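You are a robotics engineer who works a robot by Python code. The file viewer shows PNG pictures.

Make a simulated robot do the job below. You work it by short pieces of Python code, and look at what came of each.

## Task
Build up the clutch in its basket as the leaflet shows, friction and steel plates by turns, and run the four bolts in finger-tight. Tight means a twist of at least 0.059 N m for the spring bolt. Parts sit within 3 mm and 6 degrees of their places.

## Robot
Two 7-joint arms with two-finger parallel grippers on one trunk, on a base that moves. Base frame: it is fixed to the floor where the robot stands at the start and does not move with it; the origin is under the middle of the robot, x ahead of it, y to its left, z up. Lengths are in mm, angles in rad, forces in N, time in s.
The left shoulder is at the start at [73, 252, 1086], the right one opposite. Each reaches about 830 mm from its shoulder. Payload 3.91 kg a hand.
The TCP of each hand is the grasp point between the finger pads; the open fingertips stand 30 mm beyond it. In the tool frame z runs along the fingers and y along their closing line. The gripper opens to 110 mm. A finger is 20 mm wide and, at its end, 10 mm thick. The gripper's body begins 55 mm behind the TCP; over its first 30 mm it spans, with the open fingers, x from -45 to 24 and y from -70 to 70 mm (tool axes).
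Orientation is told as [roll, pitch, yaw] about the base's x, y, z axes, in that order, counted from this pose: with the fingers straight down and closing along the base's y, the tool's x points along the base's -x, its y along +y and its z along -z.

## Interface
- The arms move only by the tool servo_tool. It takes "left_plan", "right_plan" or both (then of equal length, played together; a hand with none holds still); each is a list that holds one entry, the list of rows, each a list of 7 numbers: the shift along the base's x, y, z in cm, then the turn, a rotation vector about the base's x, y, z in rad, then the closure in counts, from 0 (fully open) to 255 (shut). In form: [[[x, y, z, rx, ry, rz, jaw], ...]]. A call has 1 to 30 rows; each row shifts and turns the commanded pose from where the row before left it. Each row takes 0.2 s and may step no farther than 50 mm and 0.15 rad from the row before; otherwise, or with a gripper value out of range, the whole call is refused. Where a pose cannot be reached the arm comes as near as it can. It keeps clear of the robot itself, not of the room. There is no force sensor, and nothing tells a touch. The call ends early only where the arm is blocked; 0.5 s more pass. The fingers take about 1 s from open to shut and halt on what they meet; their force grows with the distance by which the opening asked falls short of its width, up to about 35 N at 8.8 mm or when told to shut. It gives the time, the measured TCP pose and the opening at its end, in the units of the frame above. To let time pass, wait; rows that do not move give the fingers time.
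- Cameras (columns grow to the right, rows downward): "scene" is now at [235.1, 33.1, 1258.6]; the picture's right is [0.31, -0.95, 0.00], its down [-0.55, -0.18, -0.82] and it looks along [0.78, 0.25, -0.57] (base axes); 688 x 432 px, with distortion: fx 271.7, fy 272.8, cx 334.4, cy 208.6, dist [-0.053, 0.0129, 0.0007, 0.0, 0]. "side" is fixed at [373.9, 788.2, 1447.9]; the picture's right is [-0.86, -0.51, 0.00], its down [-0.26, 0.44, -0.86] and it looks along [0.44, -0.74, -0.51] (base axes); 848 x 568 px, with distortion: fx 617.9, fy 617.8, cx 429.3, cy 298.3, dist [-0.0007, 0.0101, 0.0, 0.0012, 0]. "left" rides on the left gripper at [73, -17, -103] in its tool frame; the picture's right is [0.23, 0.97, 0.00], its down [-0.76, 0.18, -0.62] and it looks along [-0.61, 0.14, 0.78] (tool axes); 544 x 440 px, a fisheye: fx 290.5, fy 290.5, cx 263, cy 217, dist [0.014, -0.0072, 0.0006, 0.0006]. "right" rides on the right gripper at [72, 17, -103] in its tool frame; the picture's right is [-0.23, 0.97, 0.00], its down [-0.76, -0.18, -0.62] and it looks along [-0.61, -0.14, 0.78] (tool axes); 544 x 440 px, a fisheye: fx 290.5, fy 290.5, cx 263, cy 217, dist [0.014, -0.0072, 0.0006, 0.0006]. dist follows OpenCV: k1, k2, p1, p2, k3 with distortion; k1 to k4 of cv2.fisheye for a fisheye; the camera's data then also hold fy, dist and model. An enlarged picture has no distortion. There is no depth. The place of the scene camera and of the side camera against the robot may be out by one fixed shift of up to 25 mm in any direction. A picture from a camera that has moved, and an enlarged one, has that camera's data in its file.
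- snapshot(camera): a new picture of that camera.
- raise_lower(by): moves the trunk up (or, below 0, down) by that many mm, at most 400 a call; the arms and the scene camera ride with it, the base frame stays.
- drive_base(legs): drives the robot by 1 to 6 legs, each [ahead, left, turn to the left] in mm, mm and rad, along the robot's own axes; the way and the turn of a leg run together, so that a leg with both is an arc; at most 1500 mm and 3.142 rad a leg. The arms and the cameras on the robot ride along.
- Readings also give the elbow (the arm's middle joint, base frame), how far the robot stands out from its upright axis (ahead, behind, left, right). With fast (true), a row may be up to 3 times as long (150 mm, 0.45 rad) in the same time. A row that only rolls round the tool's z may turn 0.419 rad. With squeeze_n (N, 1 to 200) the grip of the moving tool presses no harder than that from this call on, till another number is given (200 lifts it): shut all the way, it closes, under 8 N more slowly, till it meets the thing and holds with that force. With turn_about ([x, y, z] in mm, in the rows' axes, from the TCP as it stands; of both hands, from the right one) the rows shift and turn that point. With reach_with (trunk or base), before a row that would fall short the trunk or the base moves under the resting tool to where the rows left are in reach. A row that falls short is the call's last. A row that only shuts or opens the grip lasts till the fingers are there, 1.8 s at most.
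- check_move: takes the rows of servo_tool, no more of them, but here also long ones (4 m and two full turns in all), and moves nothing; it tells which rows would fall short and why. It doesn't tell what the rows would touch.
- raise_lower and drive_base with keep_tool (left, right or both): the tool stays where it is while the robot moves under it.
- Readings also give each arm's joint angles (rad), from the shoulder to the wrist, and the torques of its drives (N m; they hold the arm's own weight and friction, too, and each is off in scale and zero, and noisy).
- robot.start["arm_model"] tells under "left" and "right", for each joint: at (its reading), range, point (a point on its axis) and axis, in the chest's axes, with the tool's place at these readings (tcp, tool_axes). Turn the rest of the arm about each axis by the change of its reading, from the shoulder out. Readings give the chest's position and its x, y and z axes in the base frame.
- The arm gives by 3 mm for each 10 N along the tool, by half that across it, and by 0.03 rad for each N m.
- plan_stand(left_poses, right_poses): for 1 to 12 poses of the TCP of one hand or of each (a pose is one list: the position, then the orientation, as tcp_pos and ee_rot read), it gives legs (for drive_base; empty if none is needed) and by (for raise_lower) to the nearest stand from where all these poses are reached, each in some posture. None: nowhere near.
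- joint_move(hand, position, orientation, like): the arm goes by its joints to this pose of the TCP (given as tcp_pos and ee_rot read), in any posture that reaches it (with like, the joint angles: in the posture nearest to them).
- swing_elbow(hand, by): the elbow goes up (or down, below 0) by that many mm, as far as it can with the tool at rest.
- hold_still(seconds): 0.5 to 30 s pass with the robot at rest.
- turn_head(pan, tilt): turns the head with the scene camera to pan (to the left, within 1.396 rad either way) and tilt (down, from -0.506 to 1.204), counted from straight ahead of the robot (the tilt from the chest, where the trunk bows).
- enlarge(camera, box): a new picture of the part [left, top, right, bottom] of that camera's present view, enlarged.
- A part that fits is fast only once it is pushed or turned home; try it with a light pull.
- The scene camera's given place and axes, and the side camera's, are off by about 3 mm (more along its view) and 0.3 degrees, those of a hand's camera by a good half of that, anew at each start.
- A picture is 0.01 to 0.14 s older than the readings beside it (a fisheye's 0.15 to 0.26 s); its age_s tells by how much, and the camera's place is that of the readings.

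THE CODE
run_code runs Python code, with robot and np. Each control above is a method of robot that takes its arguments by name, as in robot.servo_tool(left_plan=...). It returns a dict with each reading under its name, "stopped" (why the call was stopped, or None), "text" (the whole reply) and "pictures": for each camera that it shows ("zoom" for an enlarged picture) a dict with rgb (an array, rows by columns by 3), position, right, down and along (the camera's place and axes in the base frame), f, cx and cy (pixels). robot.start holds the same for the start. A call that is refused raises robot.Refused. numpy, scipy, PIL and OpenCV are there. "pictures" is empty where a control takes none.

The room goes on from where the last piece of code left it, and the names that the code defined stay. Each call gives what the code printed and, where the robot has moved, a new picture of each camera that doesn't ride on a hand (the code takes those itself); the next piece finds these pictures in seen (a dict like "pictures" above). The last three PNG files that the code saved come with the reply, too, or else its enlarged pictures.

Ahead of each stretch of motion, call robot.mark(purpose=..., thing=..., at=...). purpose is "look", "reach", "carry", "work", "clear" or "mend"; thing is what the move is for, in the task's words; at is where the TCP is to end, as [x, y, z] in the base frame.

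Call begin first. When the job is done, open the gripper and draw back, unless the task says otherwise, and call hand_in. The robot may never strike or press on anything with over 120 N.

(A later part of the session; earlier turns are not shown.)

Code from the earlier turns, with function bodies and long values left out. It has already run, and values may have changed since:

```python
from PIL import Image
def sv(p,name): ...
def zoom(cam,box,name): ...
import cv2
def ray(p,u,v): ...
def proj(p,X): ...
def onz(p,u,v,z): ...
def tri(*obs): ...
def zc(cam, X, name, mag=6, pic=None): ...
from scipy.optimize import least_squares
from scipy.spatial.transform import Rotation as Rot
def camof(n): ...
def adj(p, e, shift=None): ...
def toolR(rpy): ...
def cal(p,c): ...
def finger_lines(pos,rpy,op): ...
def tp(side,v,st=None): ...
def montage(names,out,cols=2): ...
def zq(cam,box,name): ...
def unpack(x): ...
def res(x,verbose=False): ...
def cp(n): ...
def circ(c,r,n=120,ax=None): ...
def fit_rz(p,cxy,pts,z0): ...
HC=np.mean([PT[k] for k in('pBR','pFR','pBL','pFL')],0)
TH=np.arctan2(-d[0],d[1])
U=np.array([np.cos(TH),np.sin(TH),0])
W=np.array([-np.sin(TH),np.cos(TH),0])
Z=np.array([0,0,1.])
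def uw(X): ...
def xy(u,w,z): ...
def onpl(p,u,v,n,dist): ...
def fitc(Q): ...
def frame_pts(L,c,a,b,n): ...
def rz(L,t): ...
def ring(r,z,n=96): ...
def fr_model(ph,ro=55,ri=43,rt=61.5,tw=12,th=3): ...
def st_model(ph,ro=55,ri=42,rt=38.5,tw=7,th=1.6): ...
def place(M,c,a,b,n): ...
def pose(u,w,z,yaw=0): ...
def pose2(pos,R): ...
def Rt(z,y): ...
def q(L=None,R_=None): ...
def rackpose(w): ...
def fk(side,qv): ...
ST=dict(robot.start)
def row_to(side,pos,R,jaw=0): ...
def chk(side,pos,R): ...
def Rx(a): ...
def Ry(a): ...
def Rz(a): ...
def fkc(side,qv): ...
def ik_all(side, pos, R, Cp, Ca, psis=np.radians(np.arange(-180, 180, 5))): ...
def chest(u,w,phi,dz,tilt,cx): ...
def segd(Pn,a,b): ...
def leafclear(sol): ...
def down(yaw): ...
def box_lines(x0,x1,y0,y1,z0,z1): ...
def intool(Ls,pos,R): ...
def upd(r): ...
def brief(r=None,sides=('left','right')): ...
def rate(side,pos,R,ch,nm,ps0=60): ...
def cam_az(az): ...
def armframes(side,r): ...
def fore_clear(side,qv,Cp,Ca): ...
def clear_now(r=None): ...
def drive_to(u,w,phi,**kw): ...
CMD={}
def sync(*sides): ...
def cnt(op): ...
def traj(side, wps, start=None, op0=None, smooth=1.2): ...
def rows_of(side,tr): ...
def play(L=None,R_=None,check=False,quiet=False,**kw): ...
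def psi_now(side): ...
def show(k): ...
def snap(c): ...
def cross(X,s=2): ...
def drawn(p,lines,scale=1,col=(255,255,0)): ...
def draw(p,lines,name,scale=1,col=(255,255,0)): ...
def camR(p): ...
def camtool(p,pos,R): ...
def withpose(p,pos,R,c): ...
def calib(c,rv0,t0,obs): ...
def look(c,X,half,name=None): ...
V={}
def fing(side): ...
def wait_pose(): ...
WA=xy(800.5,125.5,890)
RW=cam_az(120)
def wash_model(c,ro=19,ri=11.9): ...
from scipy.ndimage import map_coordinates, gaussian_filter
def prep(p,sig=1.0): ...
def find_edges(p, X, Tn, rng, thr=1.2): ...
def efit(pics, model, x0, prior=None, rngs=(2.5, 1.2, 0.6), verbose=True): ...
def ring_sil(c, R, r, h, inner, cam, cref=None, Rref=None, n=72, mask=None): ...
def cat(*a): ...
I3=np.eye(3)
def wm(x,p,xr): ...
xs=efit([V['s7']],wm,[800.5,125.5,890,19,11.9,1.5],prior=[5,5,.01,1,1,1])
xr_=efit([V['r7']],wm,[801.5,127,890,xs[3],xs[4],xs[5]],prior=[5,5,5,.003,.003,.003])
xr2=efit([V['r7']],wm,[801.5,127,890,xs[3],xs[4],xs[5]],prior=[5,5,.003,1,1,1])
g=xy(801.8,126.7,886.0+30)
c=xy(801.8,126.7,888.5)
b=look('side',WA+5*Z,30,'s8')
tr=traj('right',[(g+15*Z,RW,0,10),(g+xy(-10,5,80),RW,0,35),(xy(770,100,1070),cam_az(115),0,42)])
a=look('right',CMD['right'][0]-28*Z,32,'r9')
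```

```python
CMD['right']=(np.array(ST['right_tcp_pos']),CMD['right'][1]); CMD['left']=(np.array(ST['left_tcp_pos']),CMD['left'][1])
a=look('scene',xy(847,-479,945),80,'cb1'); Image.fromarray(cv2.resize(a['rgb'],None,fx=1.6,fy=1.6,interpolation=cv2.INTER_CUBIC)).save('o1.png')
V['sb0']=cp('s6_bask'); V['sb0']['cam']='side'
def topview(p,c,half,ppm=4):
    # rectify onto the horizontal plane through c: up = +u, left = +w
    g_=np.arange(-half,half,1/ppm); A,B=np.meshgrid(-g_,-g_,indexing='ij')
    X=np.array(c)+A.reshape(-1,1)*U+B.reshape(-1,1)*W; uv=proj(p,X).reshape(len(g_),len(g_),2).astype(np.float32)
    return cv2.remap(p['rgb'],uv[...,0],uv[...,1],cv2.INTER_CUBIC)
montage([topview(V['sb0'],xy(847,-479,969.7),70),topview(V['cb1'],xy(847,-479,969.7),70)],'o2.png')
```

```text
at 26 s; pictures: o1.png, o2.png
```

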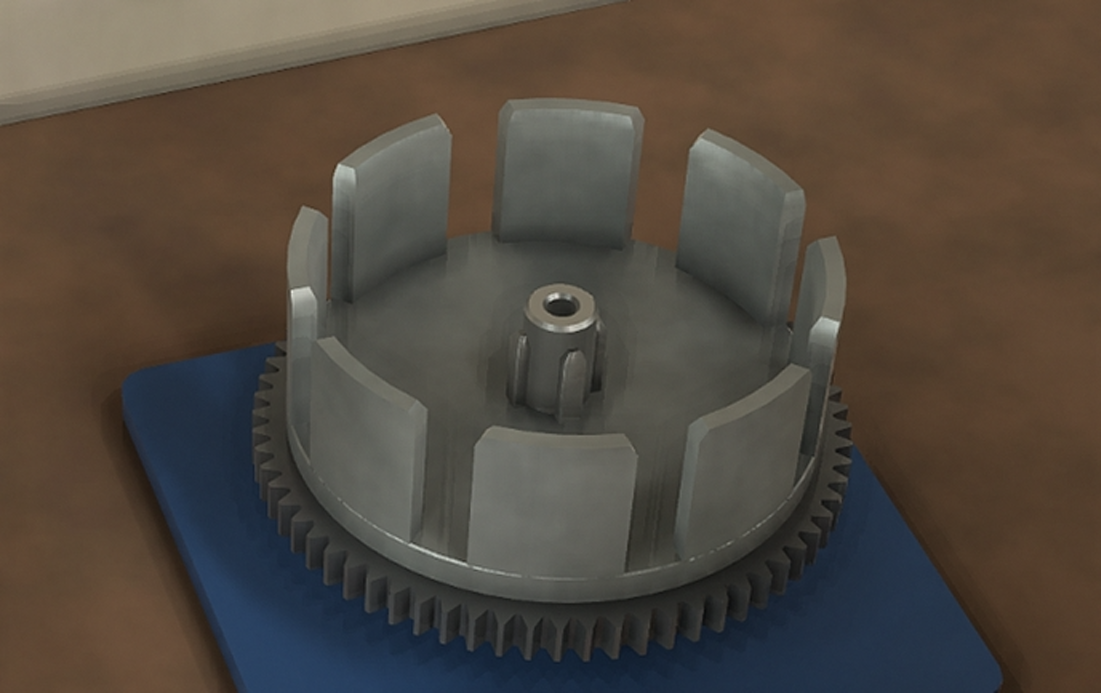

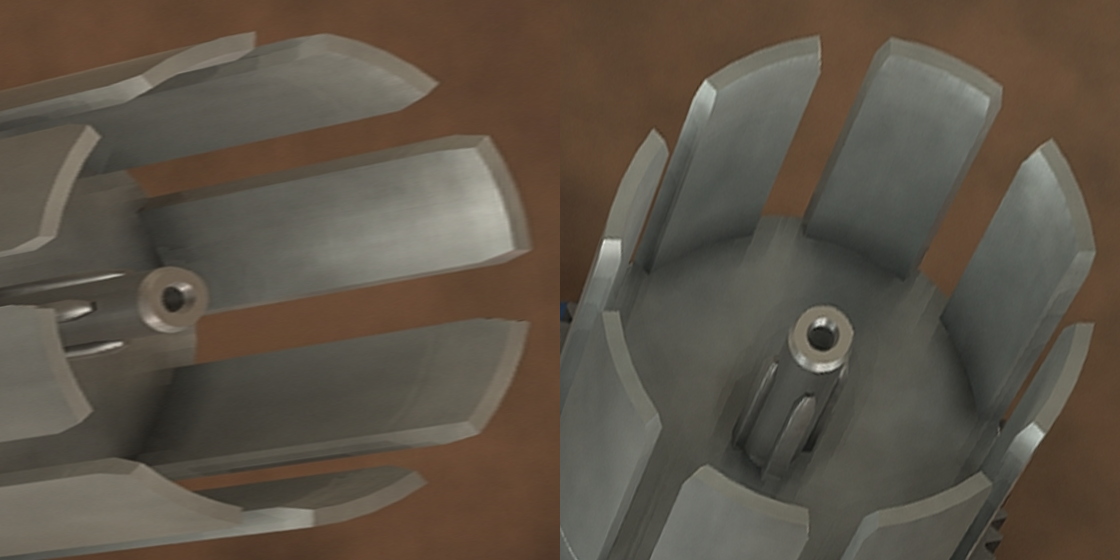

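```python
def chest_now(): return np.array(ST['chest position']),np.array(ST['chest axes']).T
for x in ik_all('right',*CMD['right'],*chest_now(),psis=np.radians([40,45,50,55,60,73])):
    if x[1][5]>0 and x[1][1]<1.57: print(np.degrees(x[0]).round(),x[1],uw(x[2]).round())
print(uw(ST['right_elbow']))
robot.mark(purpose='carry',thing='thrust washer',at=[float(a) for a in xy(847,-479,985)])
r=upd(robot.swing_elbow(hand='right',by=42)); show('right')
RB=cam_az(90)
tr=traj('right',[(xy(835,-420,1035),cam_az(95),0,40),(xy(847,-479,1010),RB,0,25)])
play(R_=tr,check=True)
```

```text
40.0 [ 2.25  0.12 -2.39  1.27 -0.8   1.11 -1.03] [ 592. -403. 1380.]
45.0 [ 2.21  0.15 -2.32  1.27 -0.89  1.15 -0.99] [ 597. -412. 1370.]
50.0 [ 2.17  0.19 -2.24  1.27 -0.97  1.19 -0.96] [ 603. -421. 1360.]
55.0 [ 2.13  0.22 -2.16  1.27 -1.05  1.23 -0.93] [ 607. -428. 1348.]
60.0 [ 2.09  0.24 -2.08  1.27 -1.13  1.28 -0.9 ] [ 611. -435. 1336.]
73.0 [ 1.97  0.29 -1.86  1.27 -1.32  1.41 -0.85] [ 620. -447. 1302.]
[ 619.25 -448.22 1300.8 ]
right t 26.5 uw [ 769.03 -179.75 1070.8 ] err [ 0.1  0.5 -0.3] rot err(deg) [0.01 0.26 0.05] open 36.9 psi 57 q [2.114, 0.229, -2.131, 1.267, -1.077, 1.253, -0.923] leaf 161
check 11 rows: every row is in reach
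at 26 s; pictures: scene, side
```

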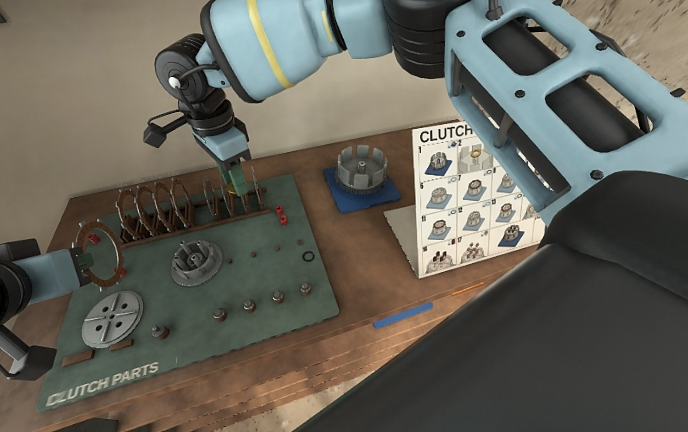

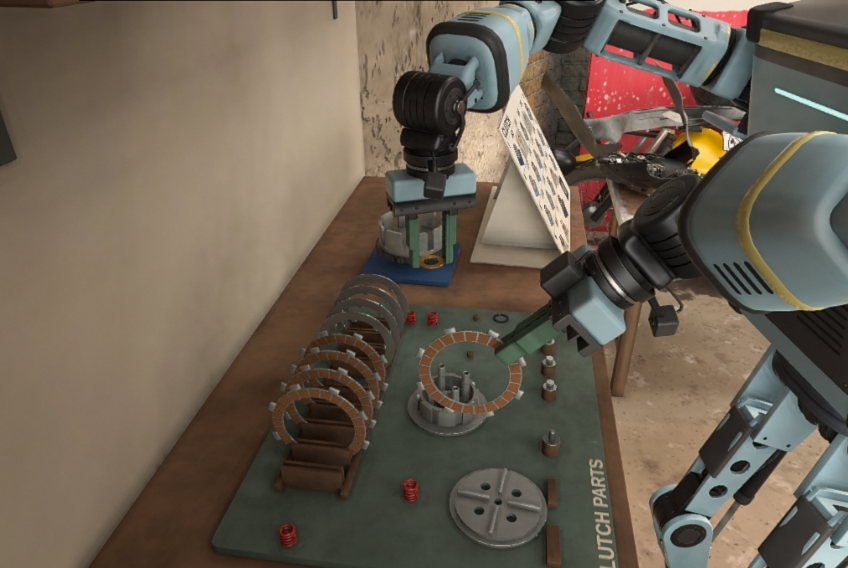

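```python
tr=traj('right',[(xy(835,-420,1035),cam_az(95),0,40),(xy(847,-479,1010),RB,0,25)])
r=play(R_=tr)
a=look('right',xy(847,-479,960),75,'rb1'); b=look('side',xy(847,-479,965),50,'sb1')
montage([a['rgb'],drawn(b,fing('right'))],'o1.png')
a=look('right',xy(847,-479,965),28,'rb1z'); sv(a,'o2.png')
```

```text
right t 29.0 uw [ 846.74 -480.08 1007.3 ] err [-0.26 -1.08 -2.7 ] rot err(deg) [0.11 0.29 0.36] open 36.9 psi 64 q [2.014, 0.789, -2.175, 1.222, -1.244, 1.241, -1.025] leaf 49
at 29 s; pictures: scene, side, o1.png, o2.png
```

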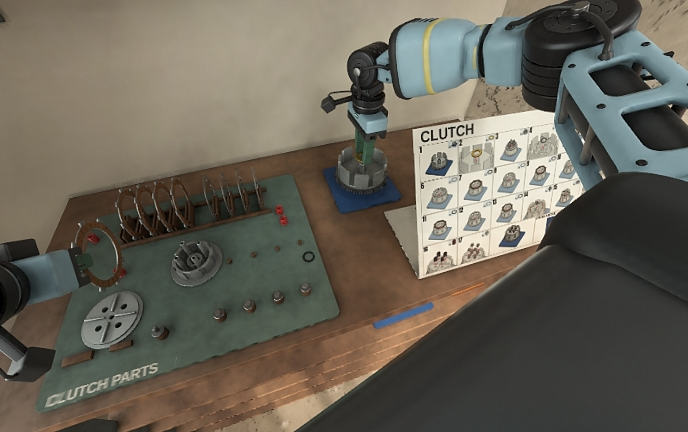

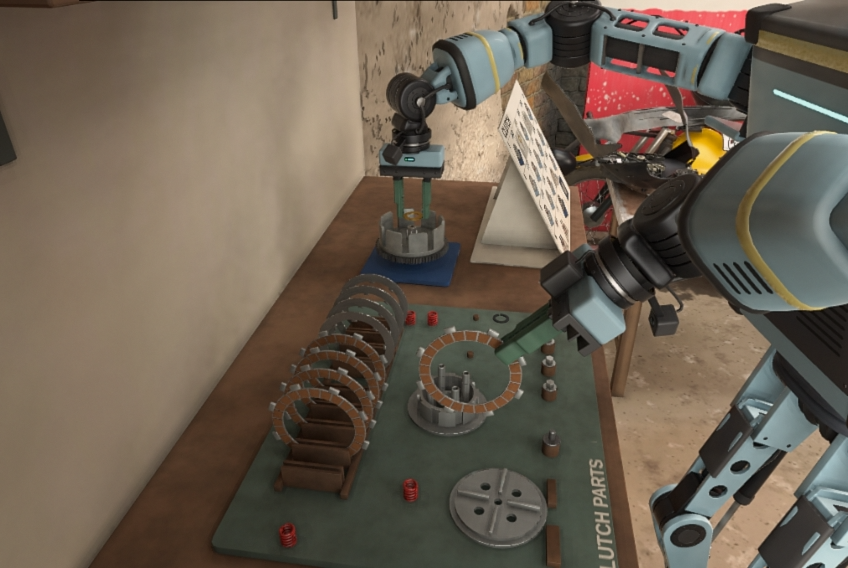

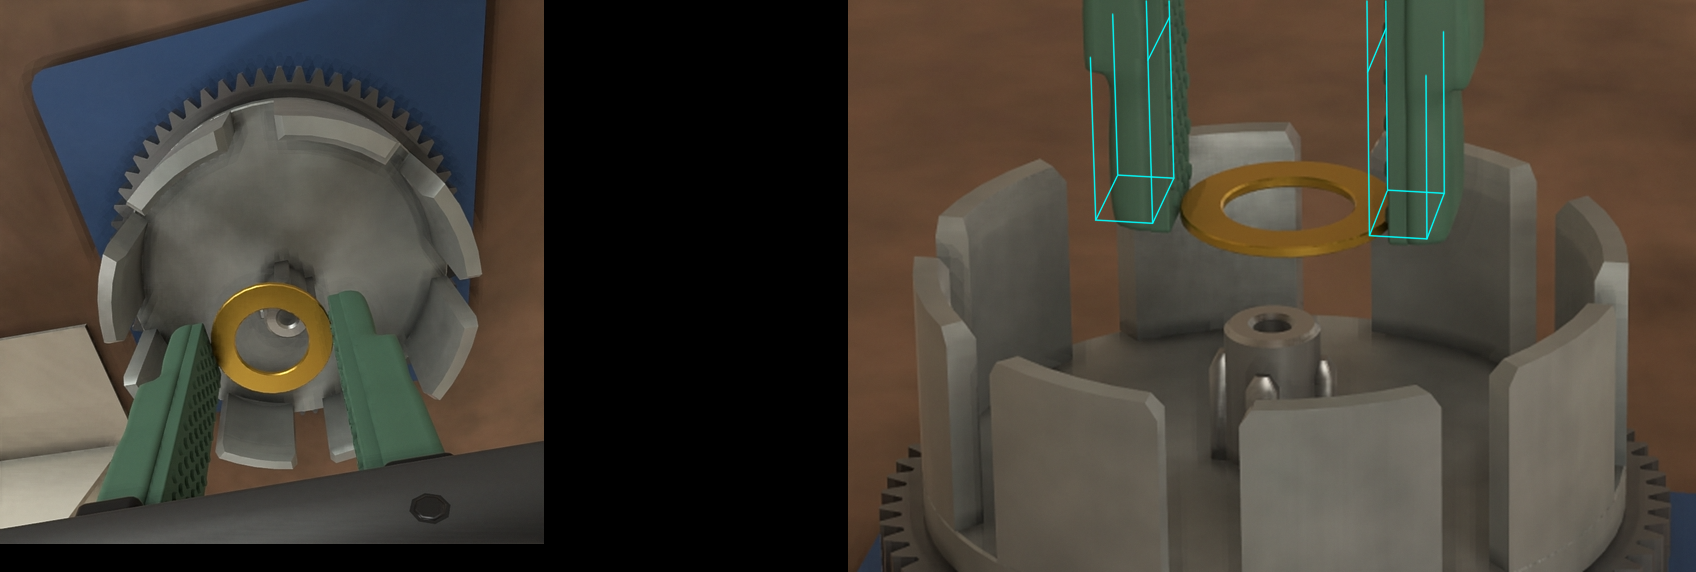

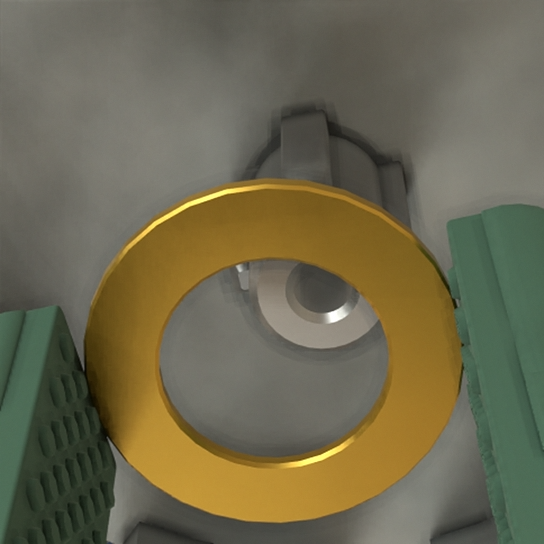

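```python
RU=np.c_[U,W,Z]   # bench axes
def arcs(r,z,ph,half,n=7,k=8):
    t=(ph+np.arange(k)[:,None]*2*np.pi/k+np.linspace(-half,half,n)[None,:]).ravel()
    return np.c_[r*np.cos(t),r*np.sin(t),z+0*t],np.c_[-np.sin(t),np.cos(t),0*t]
def radials(r0,r1,off,z,ph,n=3,k=8):
    X=[];T=[]
    for i in range(k):
        for s in(1,-1):
            L=np.c_[np.linspace(r0,r1,n),np.full(n,s*off),np.full(n,z)]; X.append(rz(L,ph+i*2*np.pi/k)); T.append(rz([[1,0,0]]*n,ph+i*2*np.pi/k))
    return np.concatenate(X),np.concatenate(T)
def verts(r,off,z0,z1,ph,n=4,k=8):
    X=[]
    for i in range(k):
        for s in(1,-1): X.append(rz(np.c_[np.full(n,np.sqrt(r*r-off*off)),np.full(n,s*off),np.linspace(z0,z1,n)],ph+i*2*np.pi/k))
    X=np.concatenate(X); return X,np.tile([0,0,1.],(len(X),1))
def put(m,c,R=RU): return c+m[0]@R.T, m[1]@R.T
def bm(x,p,xr):
    u,w,z,ph,ri,ro,so=x[:7]; ph=np.radians(ph)
    return put(cat(arcs(ri,0,ph+np.pi/8,0.2),arcs(ro,0,ph+np.pi/8,0.2),radials(ri-.1,ro-1.6,so,0,ph)),xy(u,w,z))
def dots(p,X,scale=1,im=None,col=(255,0,0)):
    im=drawn(p,[],scale) if im is None else im
    for uv in (proj(p,X)+.5)*scale-.5:
        if np.abs(uv).max()<1e4: cv2.circle(im,tuple(np.round(uv*16).astype(int)),20,col,-1,cv2.LINE_AA,4)
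    return im
x0=[847.2,-479.5,969.7,-3.5,58,62,9]
xs=efit([V['sb0']],bm,x0,prior=[5,.001,5,5,2,2,2],rngs=(1.5,.8,.5)); print('side',xs)
xc=efit([V['cb1']],bm,np.r_[x0[:3],xs[3:]],prior=[5,5,.001,5,2,2,2],rngs=(2.5,1.5,.8,.5)); print('scene',xc)
xh=efit([V['rb1']],bm,np.r_[851.5,-478,970.5,xs[3:]],prior=[5,5,5,5,.002,.002,.002],rngs=(2.5,1.5,.8,.5)); print('hand',xh)
montage([dots(V['sb0'],bm(xs,0,0)[0]),dots(V['rb1'],bm(xh,0,0)[0])],'o1.png')
```

```text
fit side pts 160 found 151 inl 145 med 0.04
side [ 847.32 -479.5   969.89   -1.59   57.96   62.25    8.98]
   fit scene pts 160 found 151 inl 133 med 0.08
scene [ 846.79 -481.1   969.7    -1.34   57.77   62.08    8.92]
   fit right pts 160 found 63 inl 28 med 0.26
hand [ 851.96 -477.58  972.12   -0.63   57.96   62.25    8.98]
at 29 s; pictures: o1.png
```

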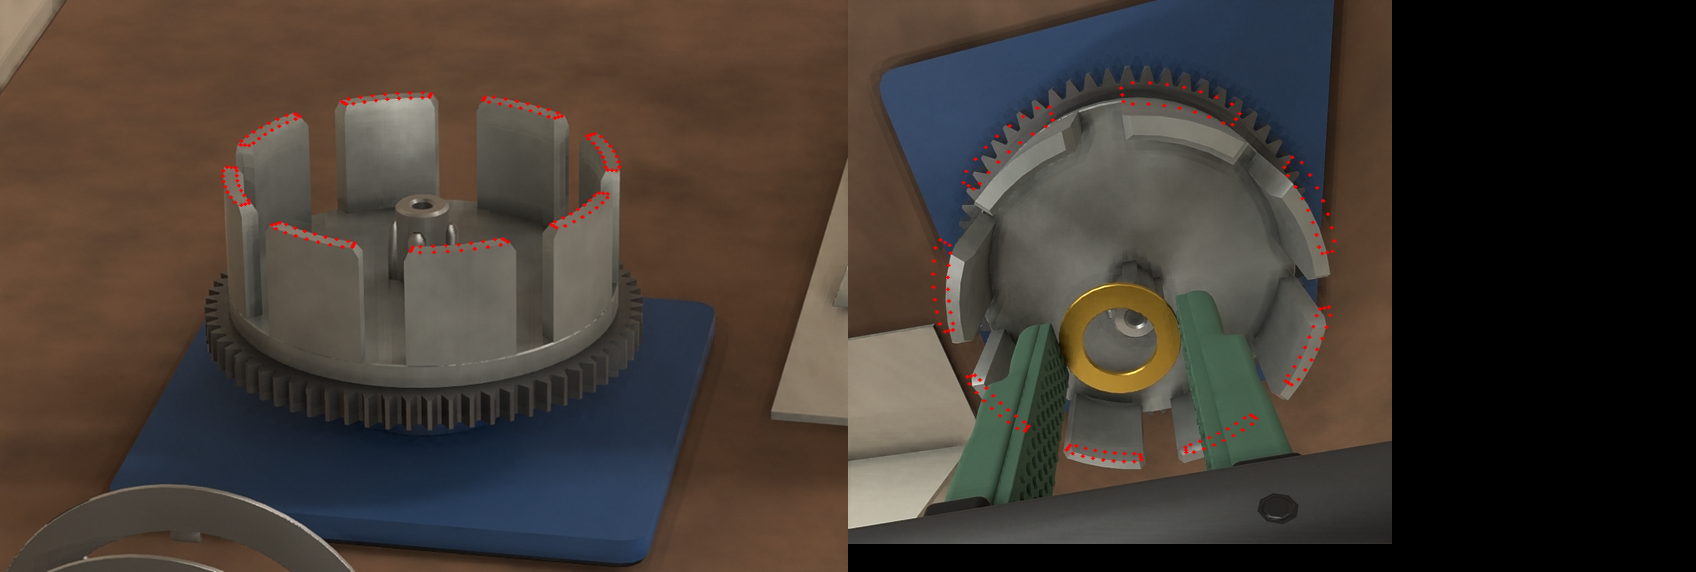

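```python
import itertools
def escore(p,X,Tn,sig=1.5,cap=6):
    if p.get('_gs')!=sig:
        im=np.sqrt(p['rgb'].astype(np.float32)*255)
        p['_g']=[np.stack([gaussian_filter(im[...,k],sig,order=o) for k in range(3)],-1) for o in((0,1),(1,0))]; p['_gs']=sig
    uv=proj(p,X); t=proj(p,X+0.2*Tn)-uv; t/=np.linalg.norm(t,axis=1)[:,None]+1e-9
    H,Wd=p['rgb'].shape[:2]; i=np.round(uv).astype(int); ok=(i[:,0]>=0)&(i[:,0]<Wd)&(i[:,1]>=0)&(i[:,1]<H); i=i[ok]; t=t[ok]
    gx=p['_g'][0][i[:,1],i[:,0]]; gy=p['_g'][1][i[:,1],i[:,0]]
    gn=np.linalg.norm(-gx*t[:,1:2]+gy*t[:,0:1],axis=1); gt=np.linalg.norm(gx*t[:,0:1]+gy*t[:,1:2],axis=1)
    return np.minimum(np.maximum(gn-2*gt,0),cap).sum()
def coarse(p,model,x0,grid):
    x0=np.array(x0,float); best=(-1,None); ks=list(grid)
    for d in itertools.product(*[grid[k] for k in ks]):
        x=x0.copy(); x[ks]+=d; s=escore(p,*model(x,p,x0))
        if s>best[0]: best=(s,x)
    return best[1]
ar=lambda h,s: np.arange(-h,h+s/2,s)
BD=[57.9,62.2,8.95]
x1=coarse(V['rb1'],bm,np.r_[850,-482,970,-1.5,BD],{0:ar(4,.7),1:ar(6,.7),2:ar(3,1.5)}); print(x1)
xh=efit([V['rb1']],bm,x1,prior=[5,5,5,5,.002,.002,.002],rngs=(1.2,.7,.5)); print('hand',xh)
def shm(x,p,xr):
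    c=xy(*x[:3]); return cat(ring_sil(c,I3,x[3],0,False,p['position']),ring_sil(c,I3,x[4],0,False,p['position']))
print('shaft side',efit([V['sb0']],shm,[847.3,-479.5,957,8.3,3.8],prior=[3,.001,3,1,1],rngs=(.8,.5)))
montage([dots(V['rb1'],bm(xh,0,0)[0]),drawn(V['rb1z'],[circ(xy(xh[0],xh[1],xh[2]-12.8),r_) for r_ in(8.2,3.9)]+wash_model(CMD['right'][0]-27.8*Z,18.8,11.7))],'o1.png')
```

```text
[ 851.6  -484.5   970.     -1.5    57.9    62.2     8.95]
   fit right pts 160 found 134 inl 120 med 0.06
hand [ 851.57 -484.72  969.13   -1.87   57.9    62.2     8.95]
   fit side pts 144 found 144 inl 120 med 0.09
shaft side [ 847.23 -479.5   957.15    8.66    2.97]
at 29 s; pictures: o1.png
```

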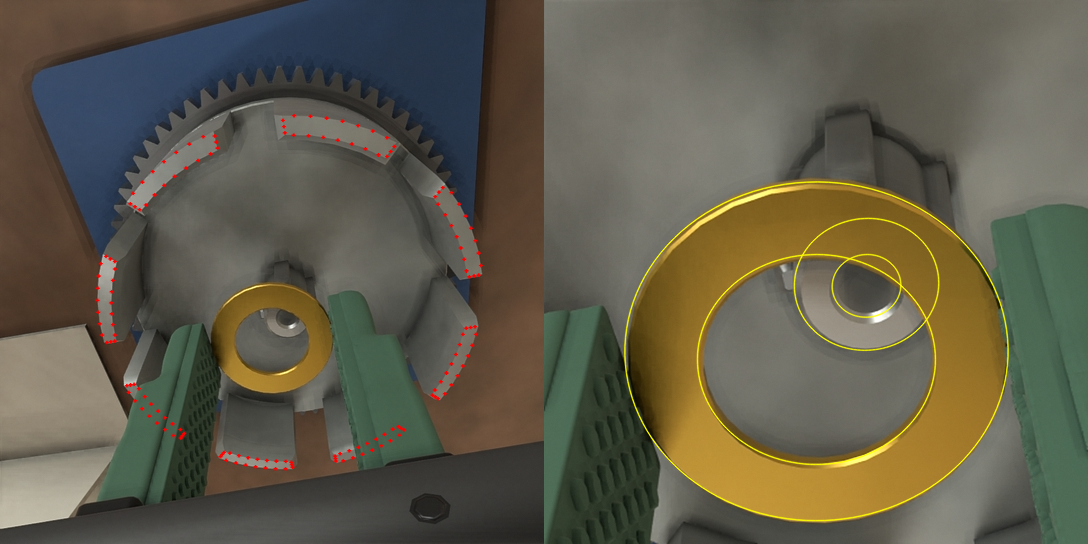

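```python
p=V['rb1z']; tcp=uw(CMD['right'][0])
def wm2(x,p,xr):
    c=xy(*x[:3]); return cat(ring_sil(c,I3,x[3],0,False,p['position']),ring_sil(c,I3,x[4],0,True,p['position']))
xw=efit([p],wm2,[tcp[0],tcp[1],tcp[2]-28.4,18.9,11.3],prior=[3,3,.001,1,1],rngs=(1,.6)); print('washer',xw,xw[:3]-tcp)
def shm2(x,p,xr):
    c=xy(*x[:3]); mk=lambda t: np.sin(t-TH)<-0.1
    return cat(ring_sil(c,I3,x[3],0,False,p['position'],mask=mk),ring_sil(c,I3,x[4],0,False,p['position'],mask=mk))
xsft=efit([p],shm2,[851.1,-485,956.3,8,4],prior=[3,3,.001,1,1],rngs=(.7,.4)); print('shaft',xsft)
im=dots(p,wm2(xw,p,xw)[0]); im=dots(p,shm2(xsft,p,xsft)[0],im=im)
Image.fromarray(im).save('o1.png')
```

```text
fit right pts 144 found 144 inl 115 med 0.04
washer [ 847.04 -479.56  981.6    18.83   11.41] [  0.04  -0.56 -28.4 ]
   fit right pts 68 found 60 inl 58 med 0.01
shaft [ 851.5  -485.29  956.3     7.43    4.22]
at 29 s; pictures: o1.png
```

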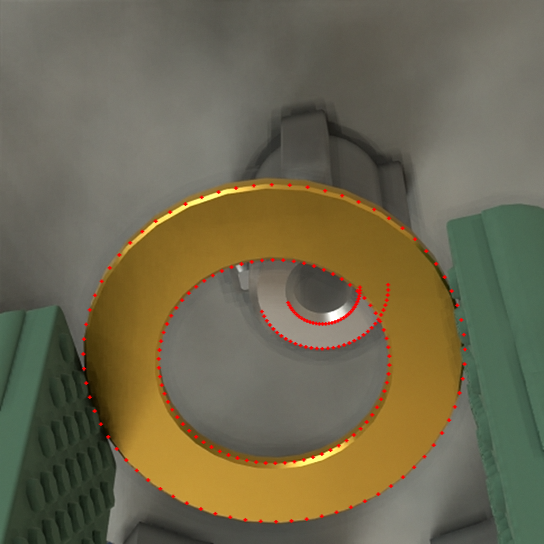

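```python
BX=xy(851.5,-484.8,0)
tr=traj('right',[(BX+Z*996,RB,0,12),(BX+Z*984,RB,0,8)])
r=play(R_=tr)
a=look('right',BX+Z*953,26,'rb2z'); b=look('side',xy(847,-479,950),35,'sb2'); a2=look('right',BX+Z*960,75,'rb2')
xh=efit([a2],bm,np.r_[851.6,-484.7,969.1,-1.8,BD],prior=[5,5,5,5,.002,.002,.002],rngs=(1.5,.7,.5)); print('hand',xh[:4])
xw=efit([a],wm2,[851.5,-485.2,984-28.4,18.83,11.4],prior=[3,3,.001,1,1],rngs=(1,.6)); print('washer',xw)
xsft=efit([a],shm,[851.5,-485.2,956.3,7.43,4.22],prior=[3,3,.001,1,1],rngs=(.7,.4)); print('shaft',xsft)
montage([dots(a,shm(xsft,a,xsft)[0]),b['rgb']],'o1.png')
```

```text
right t 30.3 uw [ 852.51 -485.79  985.1 ] err [ 1.01 -0.99  1.1 ] rot err(deg) [0.11 0.29 0.36] open 36.9 psi 63 q [1.955, 0.775, -2.168, 1.169, -1.244, 1.208, -1.058] leaf 34
   fit right pts 160 found 61 inl 29 med 0.23
hand [ 851.38 -484.53  968.1    -1.86]
   fit right pts 144 found 135 inl 77 med 0.15
washer [ 851.38 -485.51  955.6    18.49   11.43]
   fit right pts 144 found 55 inl 37 med 0.12
shaft [ 851.57 -484.94  956.3     7.56    4.  ]
at 30 s; pictures: scene, side, o1.png
```

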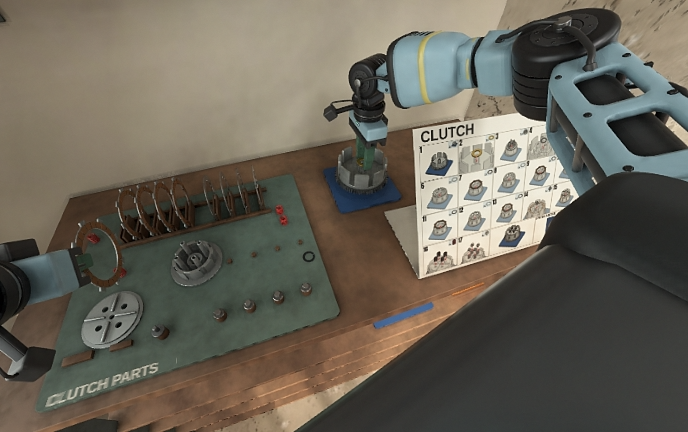

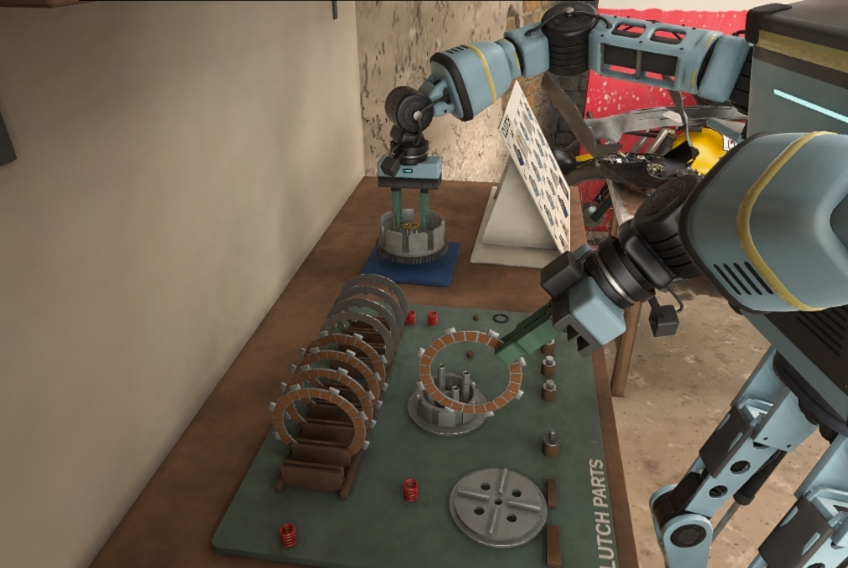

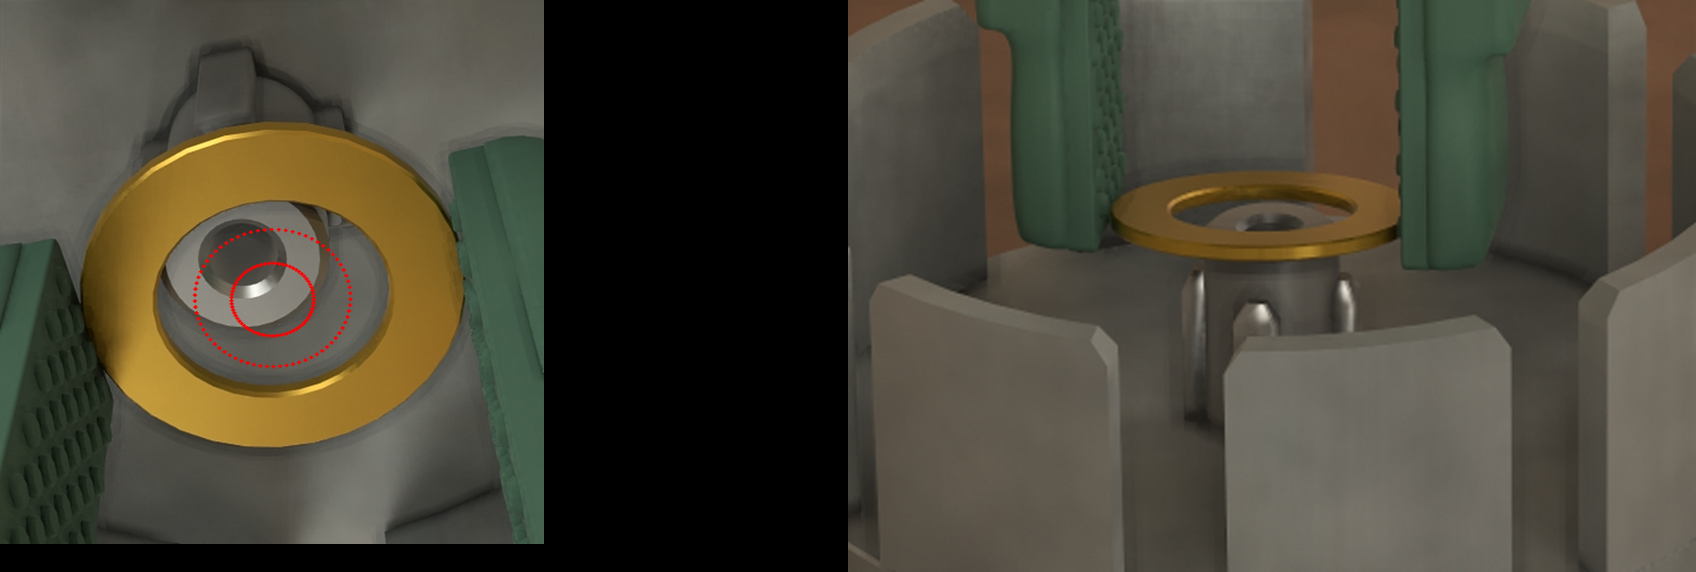

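```python
def fitb(p,x0,h=6,hz=3,v=True):
    x1=coarse(p,bm,np.r_[x0[:4],BD],{0:ar(h,.8),1:ar(h,.8),2:ar(hz,1.5)})
    return efit([p],bm,x1,prior=[5,5,5,5,.002,.002,.002],rngs=(1.2,.7,.5),verbose=v)[:4]
xb2=fitb(V['rb2'],[850,-482,969,-1.8]); print('basket in cmd frame',xb2)
for k in('rb1','rb2'):
    p=V[k]; print(k,'cmd',uw(p['cmd'][0]),'read',uw(p['read'][0]),'cam given - cam by cmd',uw(p['raw']['position']-p['position']),'rot',uw(np.degrees(Rot.from_matrix(camR(p['raw'])@camR(p).T).as_rotvec())))
Cp,Ca=chest_now(); print('fk',uw(Cp+Ca@fkc('right',ST['right_joint angles'])[3]),'chest',uw(Cp),ST['robot x, y, heading'])
a2=look('right',BX+Z*960,75); print('again',fitb(a2,xb2,2,1.5))
b=look('side',xy(847,-479,965),50,'sb2b'); c=look('scene',xy(847,-479,965),70,'cb2')
print('scene',fitb(c,[846.8,-481.1,969.7,-1.4],3,0))
montage([drawn(b,fing('right')),drawn(c,fing('right'))],'o1.png')
```

```text
fit right pts 160 found 128 inl 113 med 0.06
basket in cmd frame [ 849.55 -480.57  967.01   -1.84]
rb1 cmd [ 847. -479. 1010.] read [ 846.74 -480.08 1007.3 ] cam given - cam by cmd [-0.21 -0.34 -1.8 ] rot [0.11 0.14 0.36]
rb2 cmd [ 851.5 -484.8  984. ] read [ 852.51 -485.79  985.1 ] cam given - cam by cmd [ 1.3  -0.46  2.4 ] rot [0.1  0.19 0.23]
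fk [ 851.41 -485.87  985.47] chest [ 214.75 -211.85 1249.4 ] [283.0, -110.7, 0.613]
   fit right pts 160 found 126 inl 111 med 0.06
again [ 849.56 -480.57  967.02   -1.83]
   fit scene pts 160 found 134 inl 110 med 0.07
scene [ 848.06 -481.47  968.53   -1.37]
at 30 s; pictures: o1.png
```

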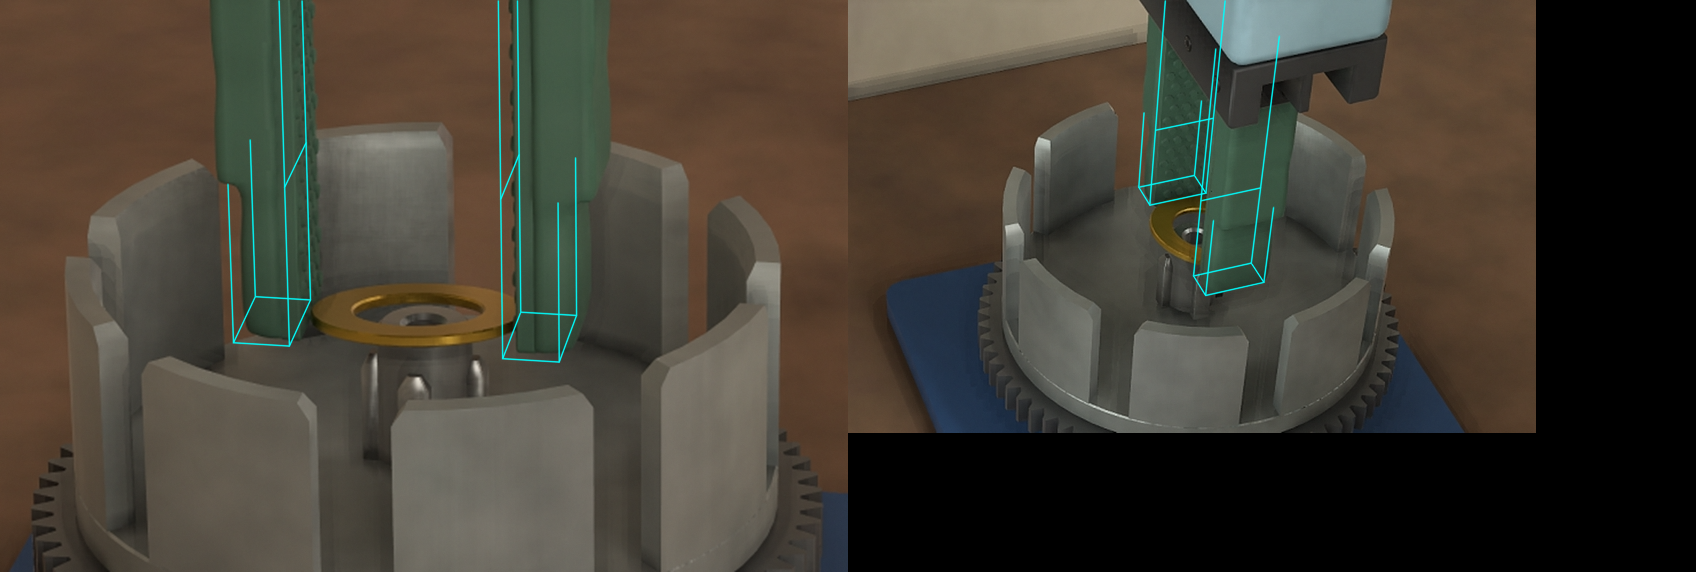

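```python
r=upd(robot.hold_still(seconds=0.5)); show('right')
a2=look('right',BX+Z*960,75,'rb3'); xb3=fitb(a2,xb2,4,3); print('after wait',xb3,a2['raw']['age_s'])
a=look('right',BX+Z*953,26,'rb3z'); b=look('side',xy(847,-479,950),35,'sb3')
montage([drawn(a,[circ(xy(xb3[0],xb3[1],xb3[2]-12.8),r_) for r_ in(7.43,4.2)]),drawn(b,fing('right'))],'o1.png')
```

```text
right t 30.8 uw [ 852.41 -485.75  984.9 ] err [ 0.91 -0.95  0.9 ] rot err(deg) [0.11 0.29 0.36] open 36.9 psi 63 q [1.957, 0.775, -2.168, 1.169, -1.244, 1.208, -1.058] leaf 35
   fit right pts 160 found 123 inl 102 med 0.06
after wait [ 849.64 -480.72  968.21   -1.85] 0.205
at 31 s; pictures: scene, side, o1.png
```

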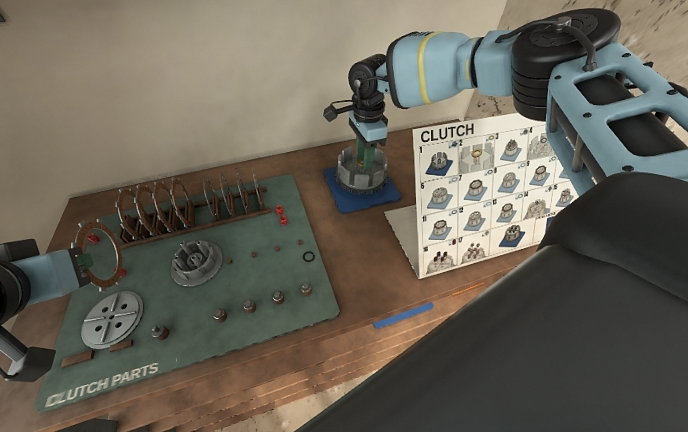

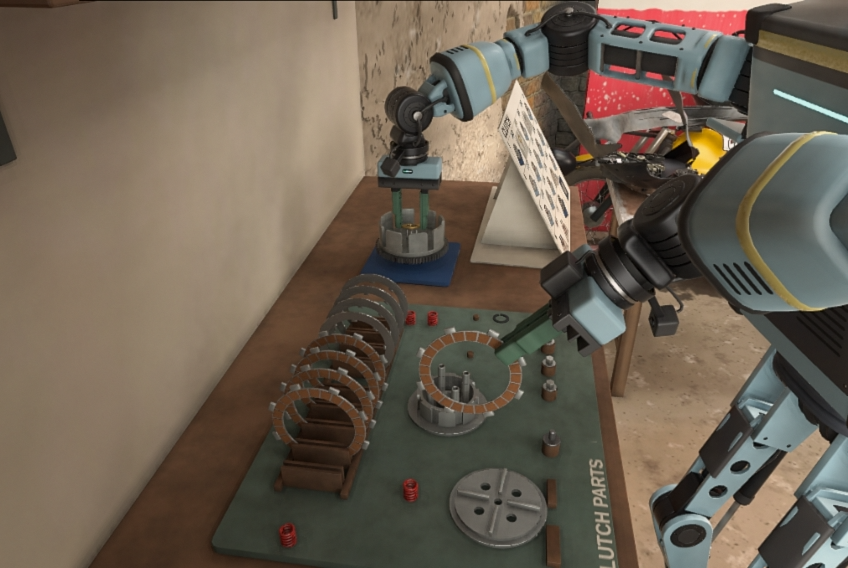

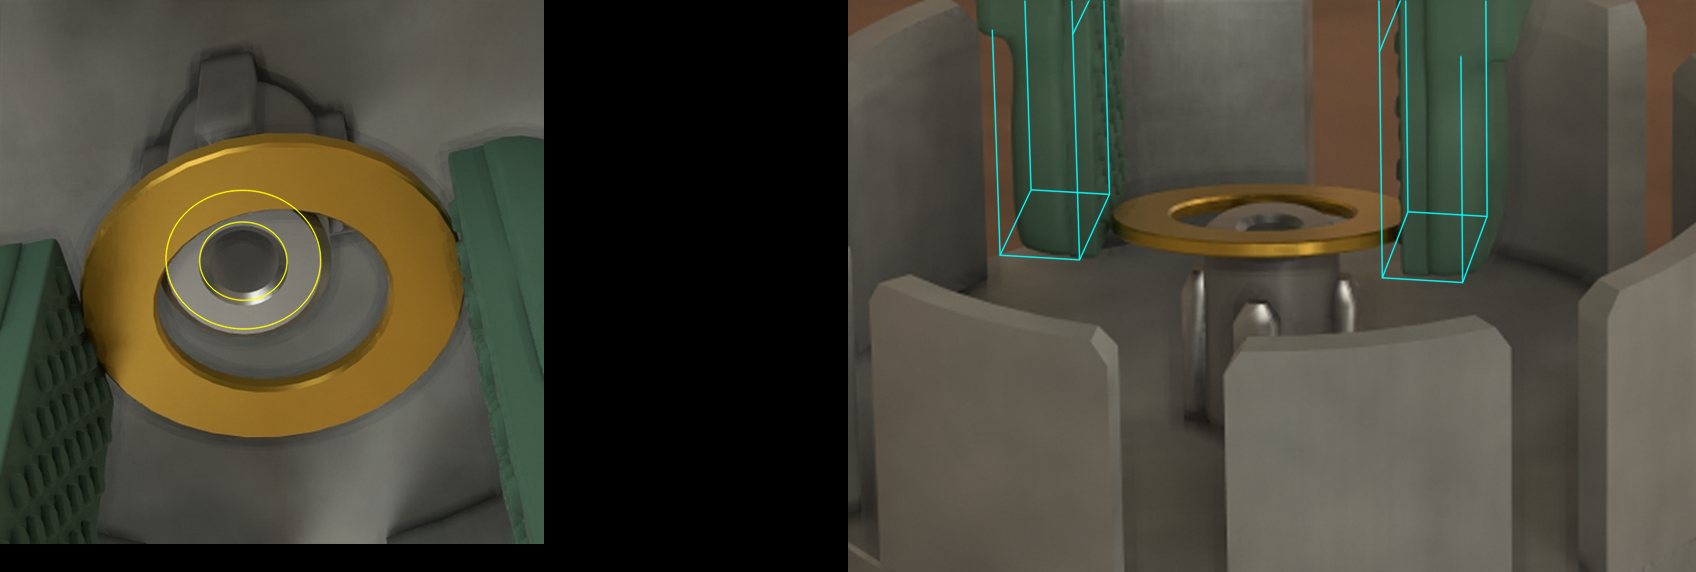

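```python
BK=np.array([849.6,-480.9,968.3,-1.85])
p=V['rb3z']
print('shaft base',fit_rz(p,xy(*BK[:3])[:2],[(290,88),(312,108),(180,108),(270,80)],932), [np.linalg.norm(onz(p,*uv,931.5)[:2]-xy(*BK[:3])[:2]).round(2) for uv in [(290,88),(312,108),(180,108),(270,80),(225,53),(345,120)]])
def still(tr,n=2): return tr+[tr[-1]]*n
BX=xy(849.6,-480.6,0)
robot.mark(purpose='carry',thing='thrust washer',at=[float(a) for a in BX+Z*965])
tr=still(traj('right',[(BX+Z*985,RB,0,3),(BX+Z*975,RB,0,4)]))
r=play(R_=tr)
a=look('right',BX+Z*945,26,'rb4z'); b=look('side',xy(847,-479,945),35,'sb4')
montage([drawn(a,[circ(xy(BK[0],BK[1],BK[2]-12.6),r_) for r_ in(7.43,4.2)]),b['rgb']],'o1.png')
```

```text
shaft base (array([  8.79, 930.83]), np.float64(0.06621407361303966)) [np.float64(9.07), np.float64(9.0), np.float64(8.86), np.float64(9.0), np.float64(11.67), np.float64(11.44)]
right t 32.5 uw [ 849.8  -480.79  976.4 ] err [ 0.2  -0.19  1.4 ] rot err(deg) [0.23 0.34 0.36] open 36.9 psi 63 q [1.937, 0.77, -2.166, 1.173, -1.248, 1.19, -1.049] leaf 28
at 33 s; pictures: scene, side, o1.png
```

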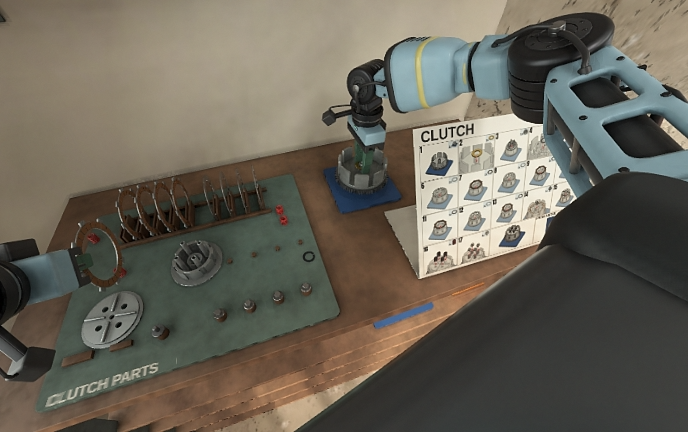

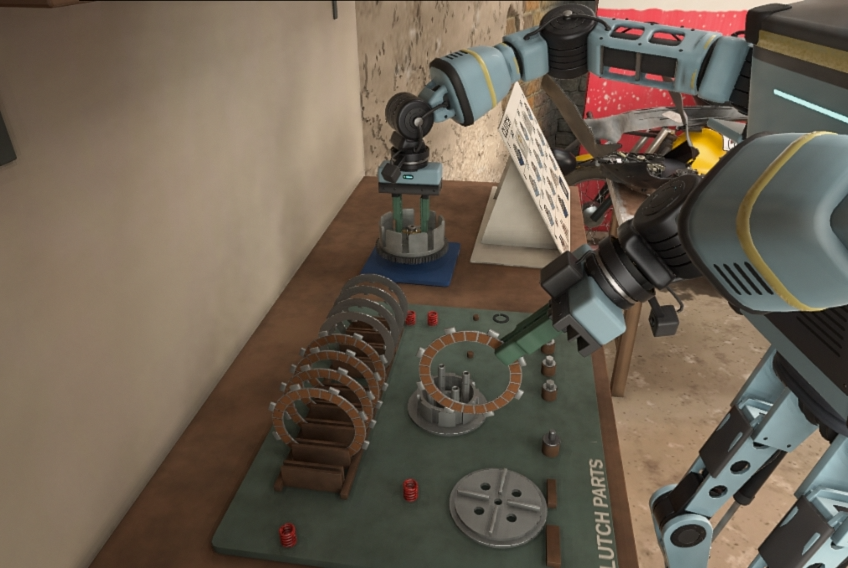

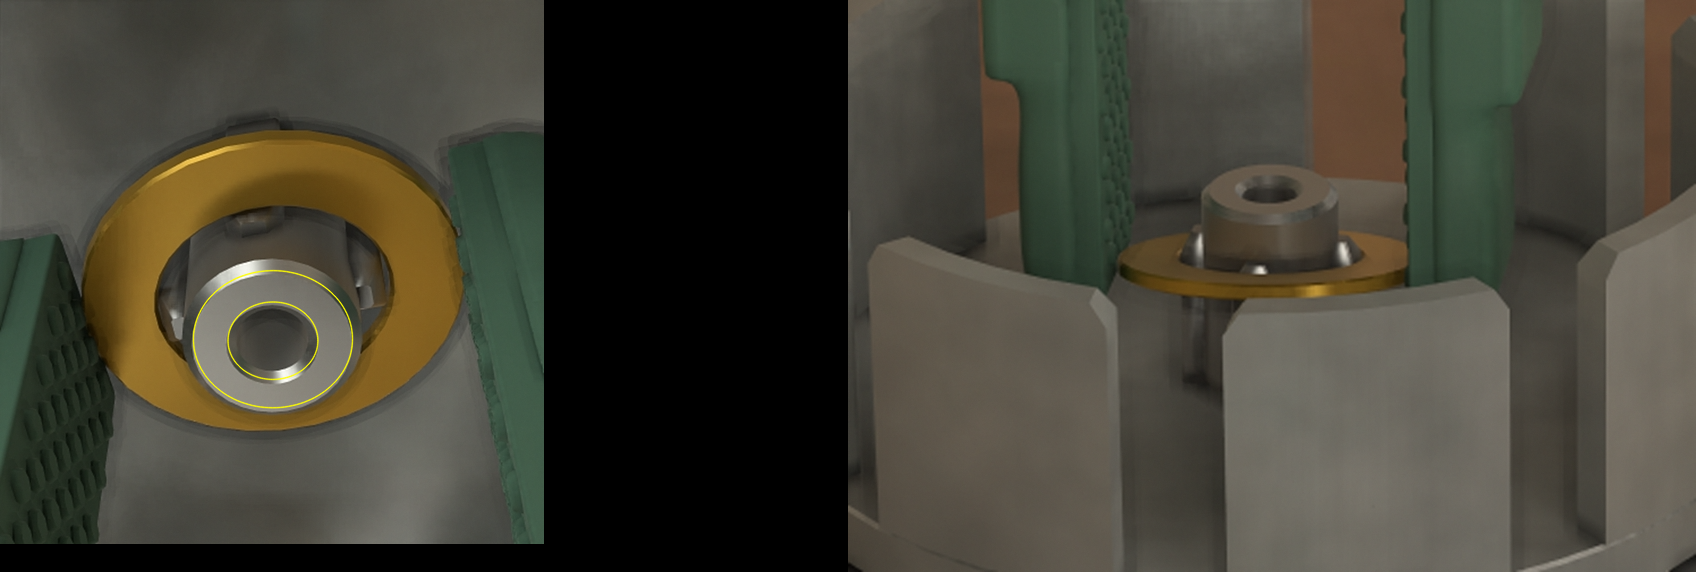

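```python
V['sh0']=cp('s6_hub'); V['sh0']['cam']='side'; V['rh0']=cp('r4'); V['rh0']['cam']='right'
V['ch1']=look('scene',HC-20*Z,65)
HU=uw(HC)
montage([topview(V['sh0'],xy(HU[0],HU[1],906),25,10),topview(V['ch1'],xy(HU[0],HU[1],906),25,10),topview(V['sh0'],xy(HU[0],HU[1],916.5),50,5),topview(V['ch1'],xy(HU[0],HU[1],916.5),50,5)],'o1.png')
print(HU)
```

```text
[725.98 -54.16 941.16]
at 33 s; pictures: o1.png
```

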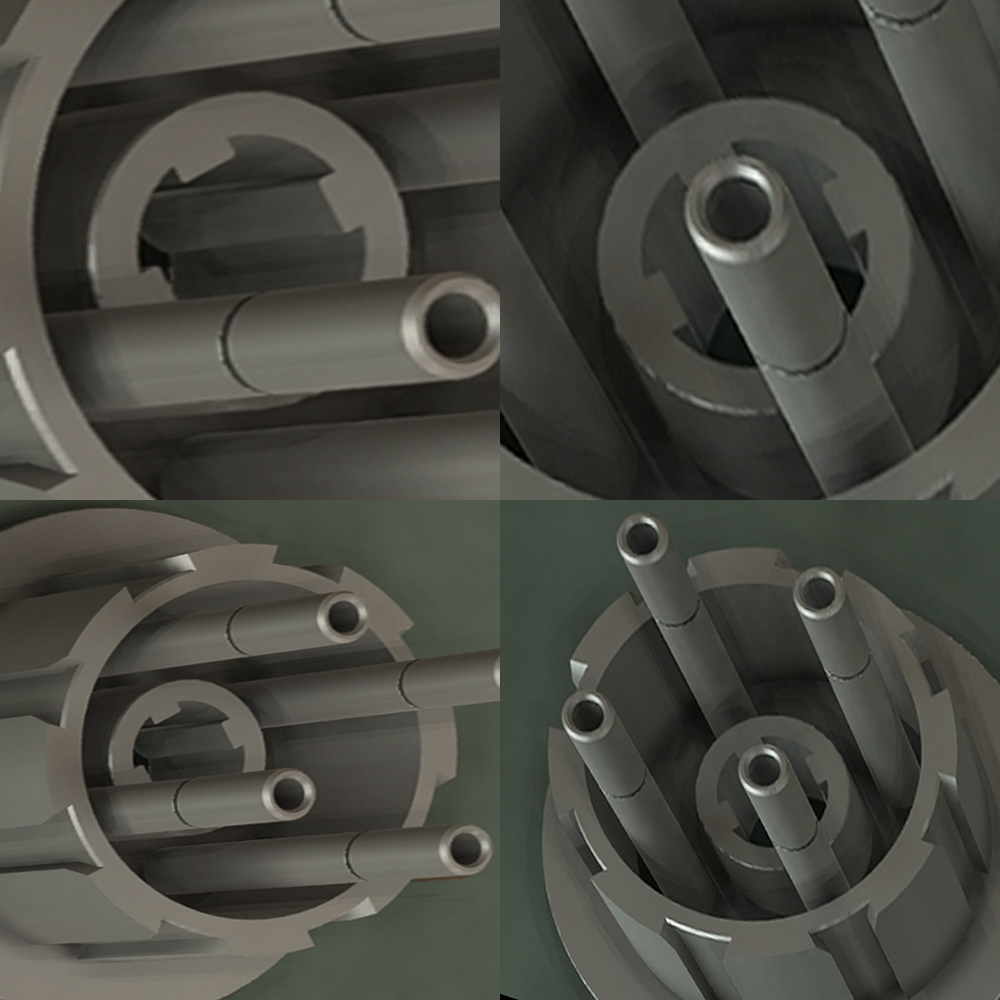

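```python
def horiz(az): return Rt(np.cos(np.radians(az))*U+np.sin(np.radians(az))*W,-Z)
ch=chest_now()
for az in(-25,-35,-47):
    Rh=horiz(az); rate('left',xy(720,-290,1012)-73*Rh[:,2],Rh,ch,'handL%d'%az,65)
Rh=horiz(-35); rate('left',xy(590,190,1060),Rh,ch,'wait',65)
for az in(-10,0): rate('left',xy(600,190,1060),horiz(az),ch,'wait',65)
robot.mark(purpose='carry',thing='thrust washer',at=[float(a) for a in BX+Z*963])
tr=traj('right',[(BX+Z*963,RB,0,5)]); tr+=[(BX+Z*963,RB,46)]
r=play(R_=still(tr,1))
a=look('right',BX+Z*935,30,'rb5z'); Image.fromarray(drawn(a,wash_model(BX+Z*933,18.85,11.4))).save('o1.png')
```

```text
handL-25 D 441 psi [ 50. 175.] clear [ 50. 175.] q@65 [ 1.7  -0.08 -2.27  1.82  2.73  1.4   0.65]
   handL-35 D 440 psi [ 40. 155.] clear [ 40. 155.] q@65 [ 1.7   0.04 -2.26  1.82  2.54  1.18  0.71]
   handL-47 D 453 psi [ 40. 175.] clear [ 40. 175.] q@65 [ 1.69  0.16 -2.24  1.77  2.25  0.89  0.88]
   wait D 410 psi [ 10. 175.] clear [ 10. 175.] q@65 [ 1.9   1.37 -2.33  1.95  0.99  0.62  1.86]
   wait D 352 psi [ 15. 175.] clear [ 15. 175.] q@65 [ 1.9   1.32 -2.38  2.17  2.02  0.78  0.88]
   wait D 334 psi [ 20. 175.] clear [ 20. 175.] q@65 [ 1.86  1.25 -2.38  2.24  2.26  1.01  0.68]
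right t 34.0 uw [ 850.54 -480.55  963.8 ] err [0.94 0.05 0.8 ] rot err(deg) [0.06 0.34 0.36] open 45.9 psi 63 q [1.913, 0.763, -2.164, 1.161, -1.255, 1.173, -1.049] leaf 21
at 34 s; pictures: scene, side, o1.png
```

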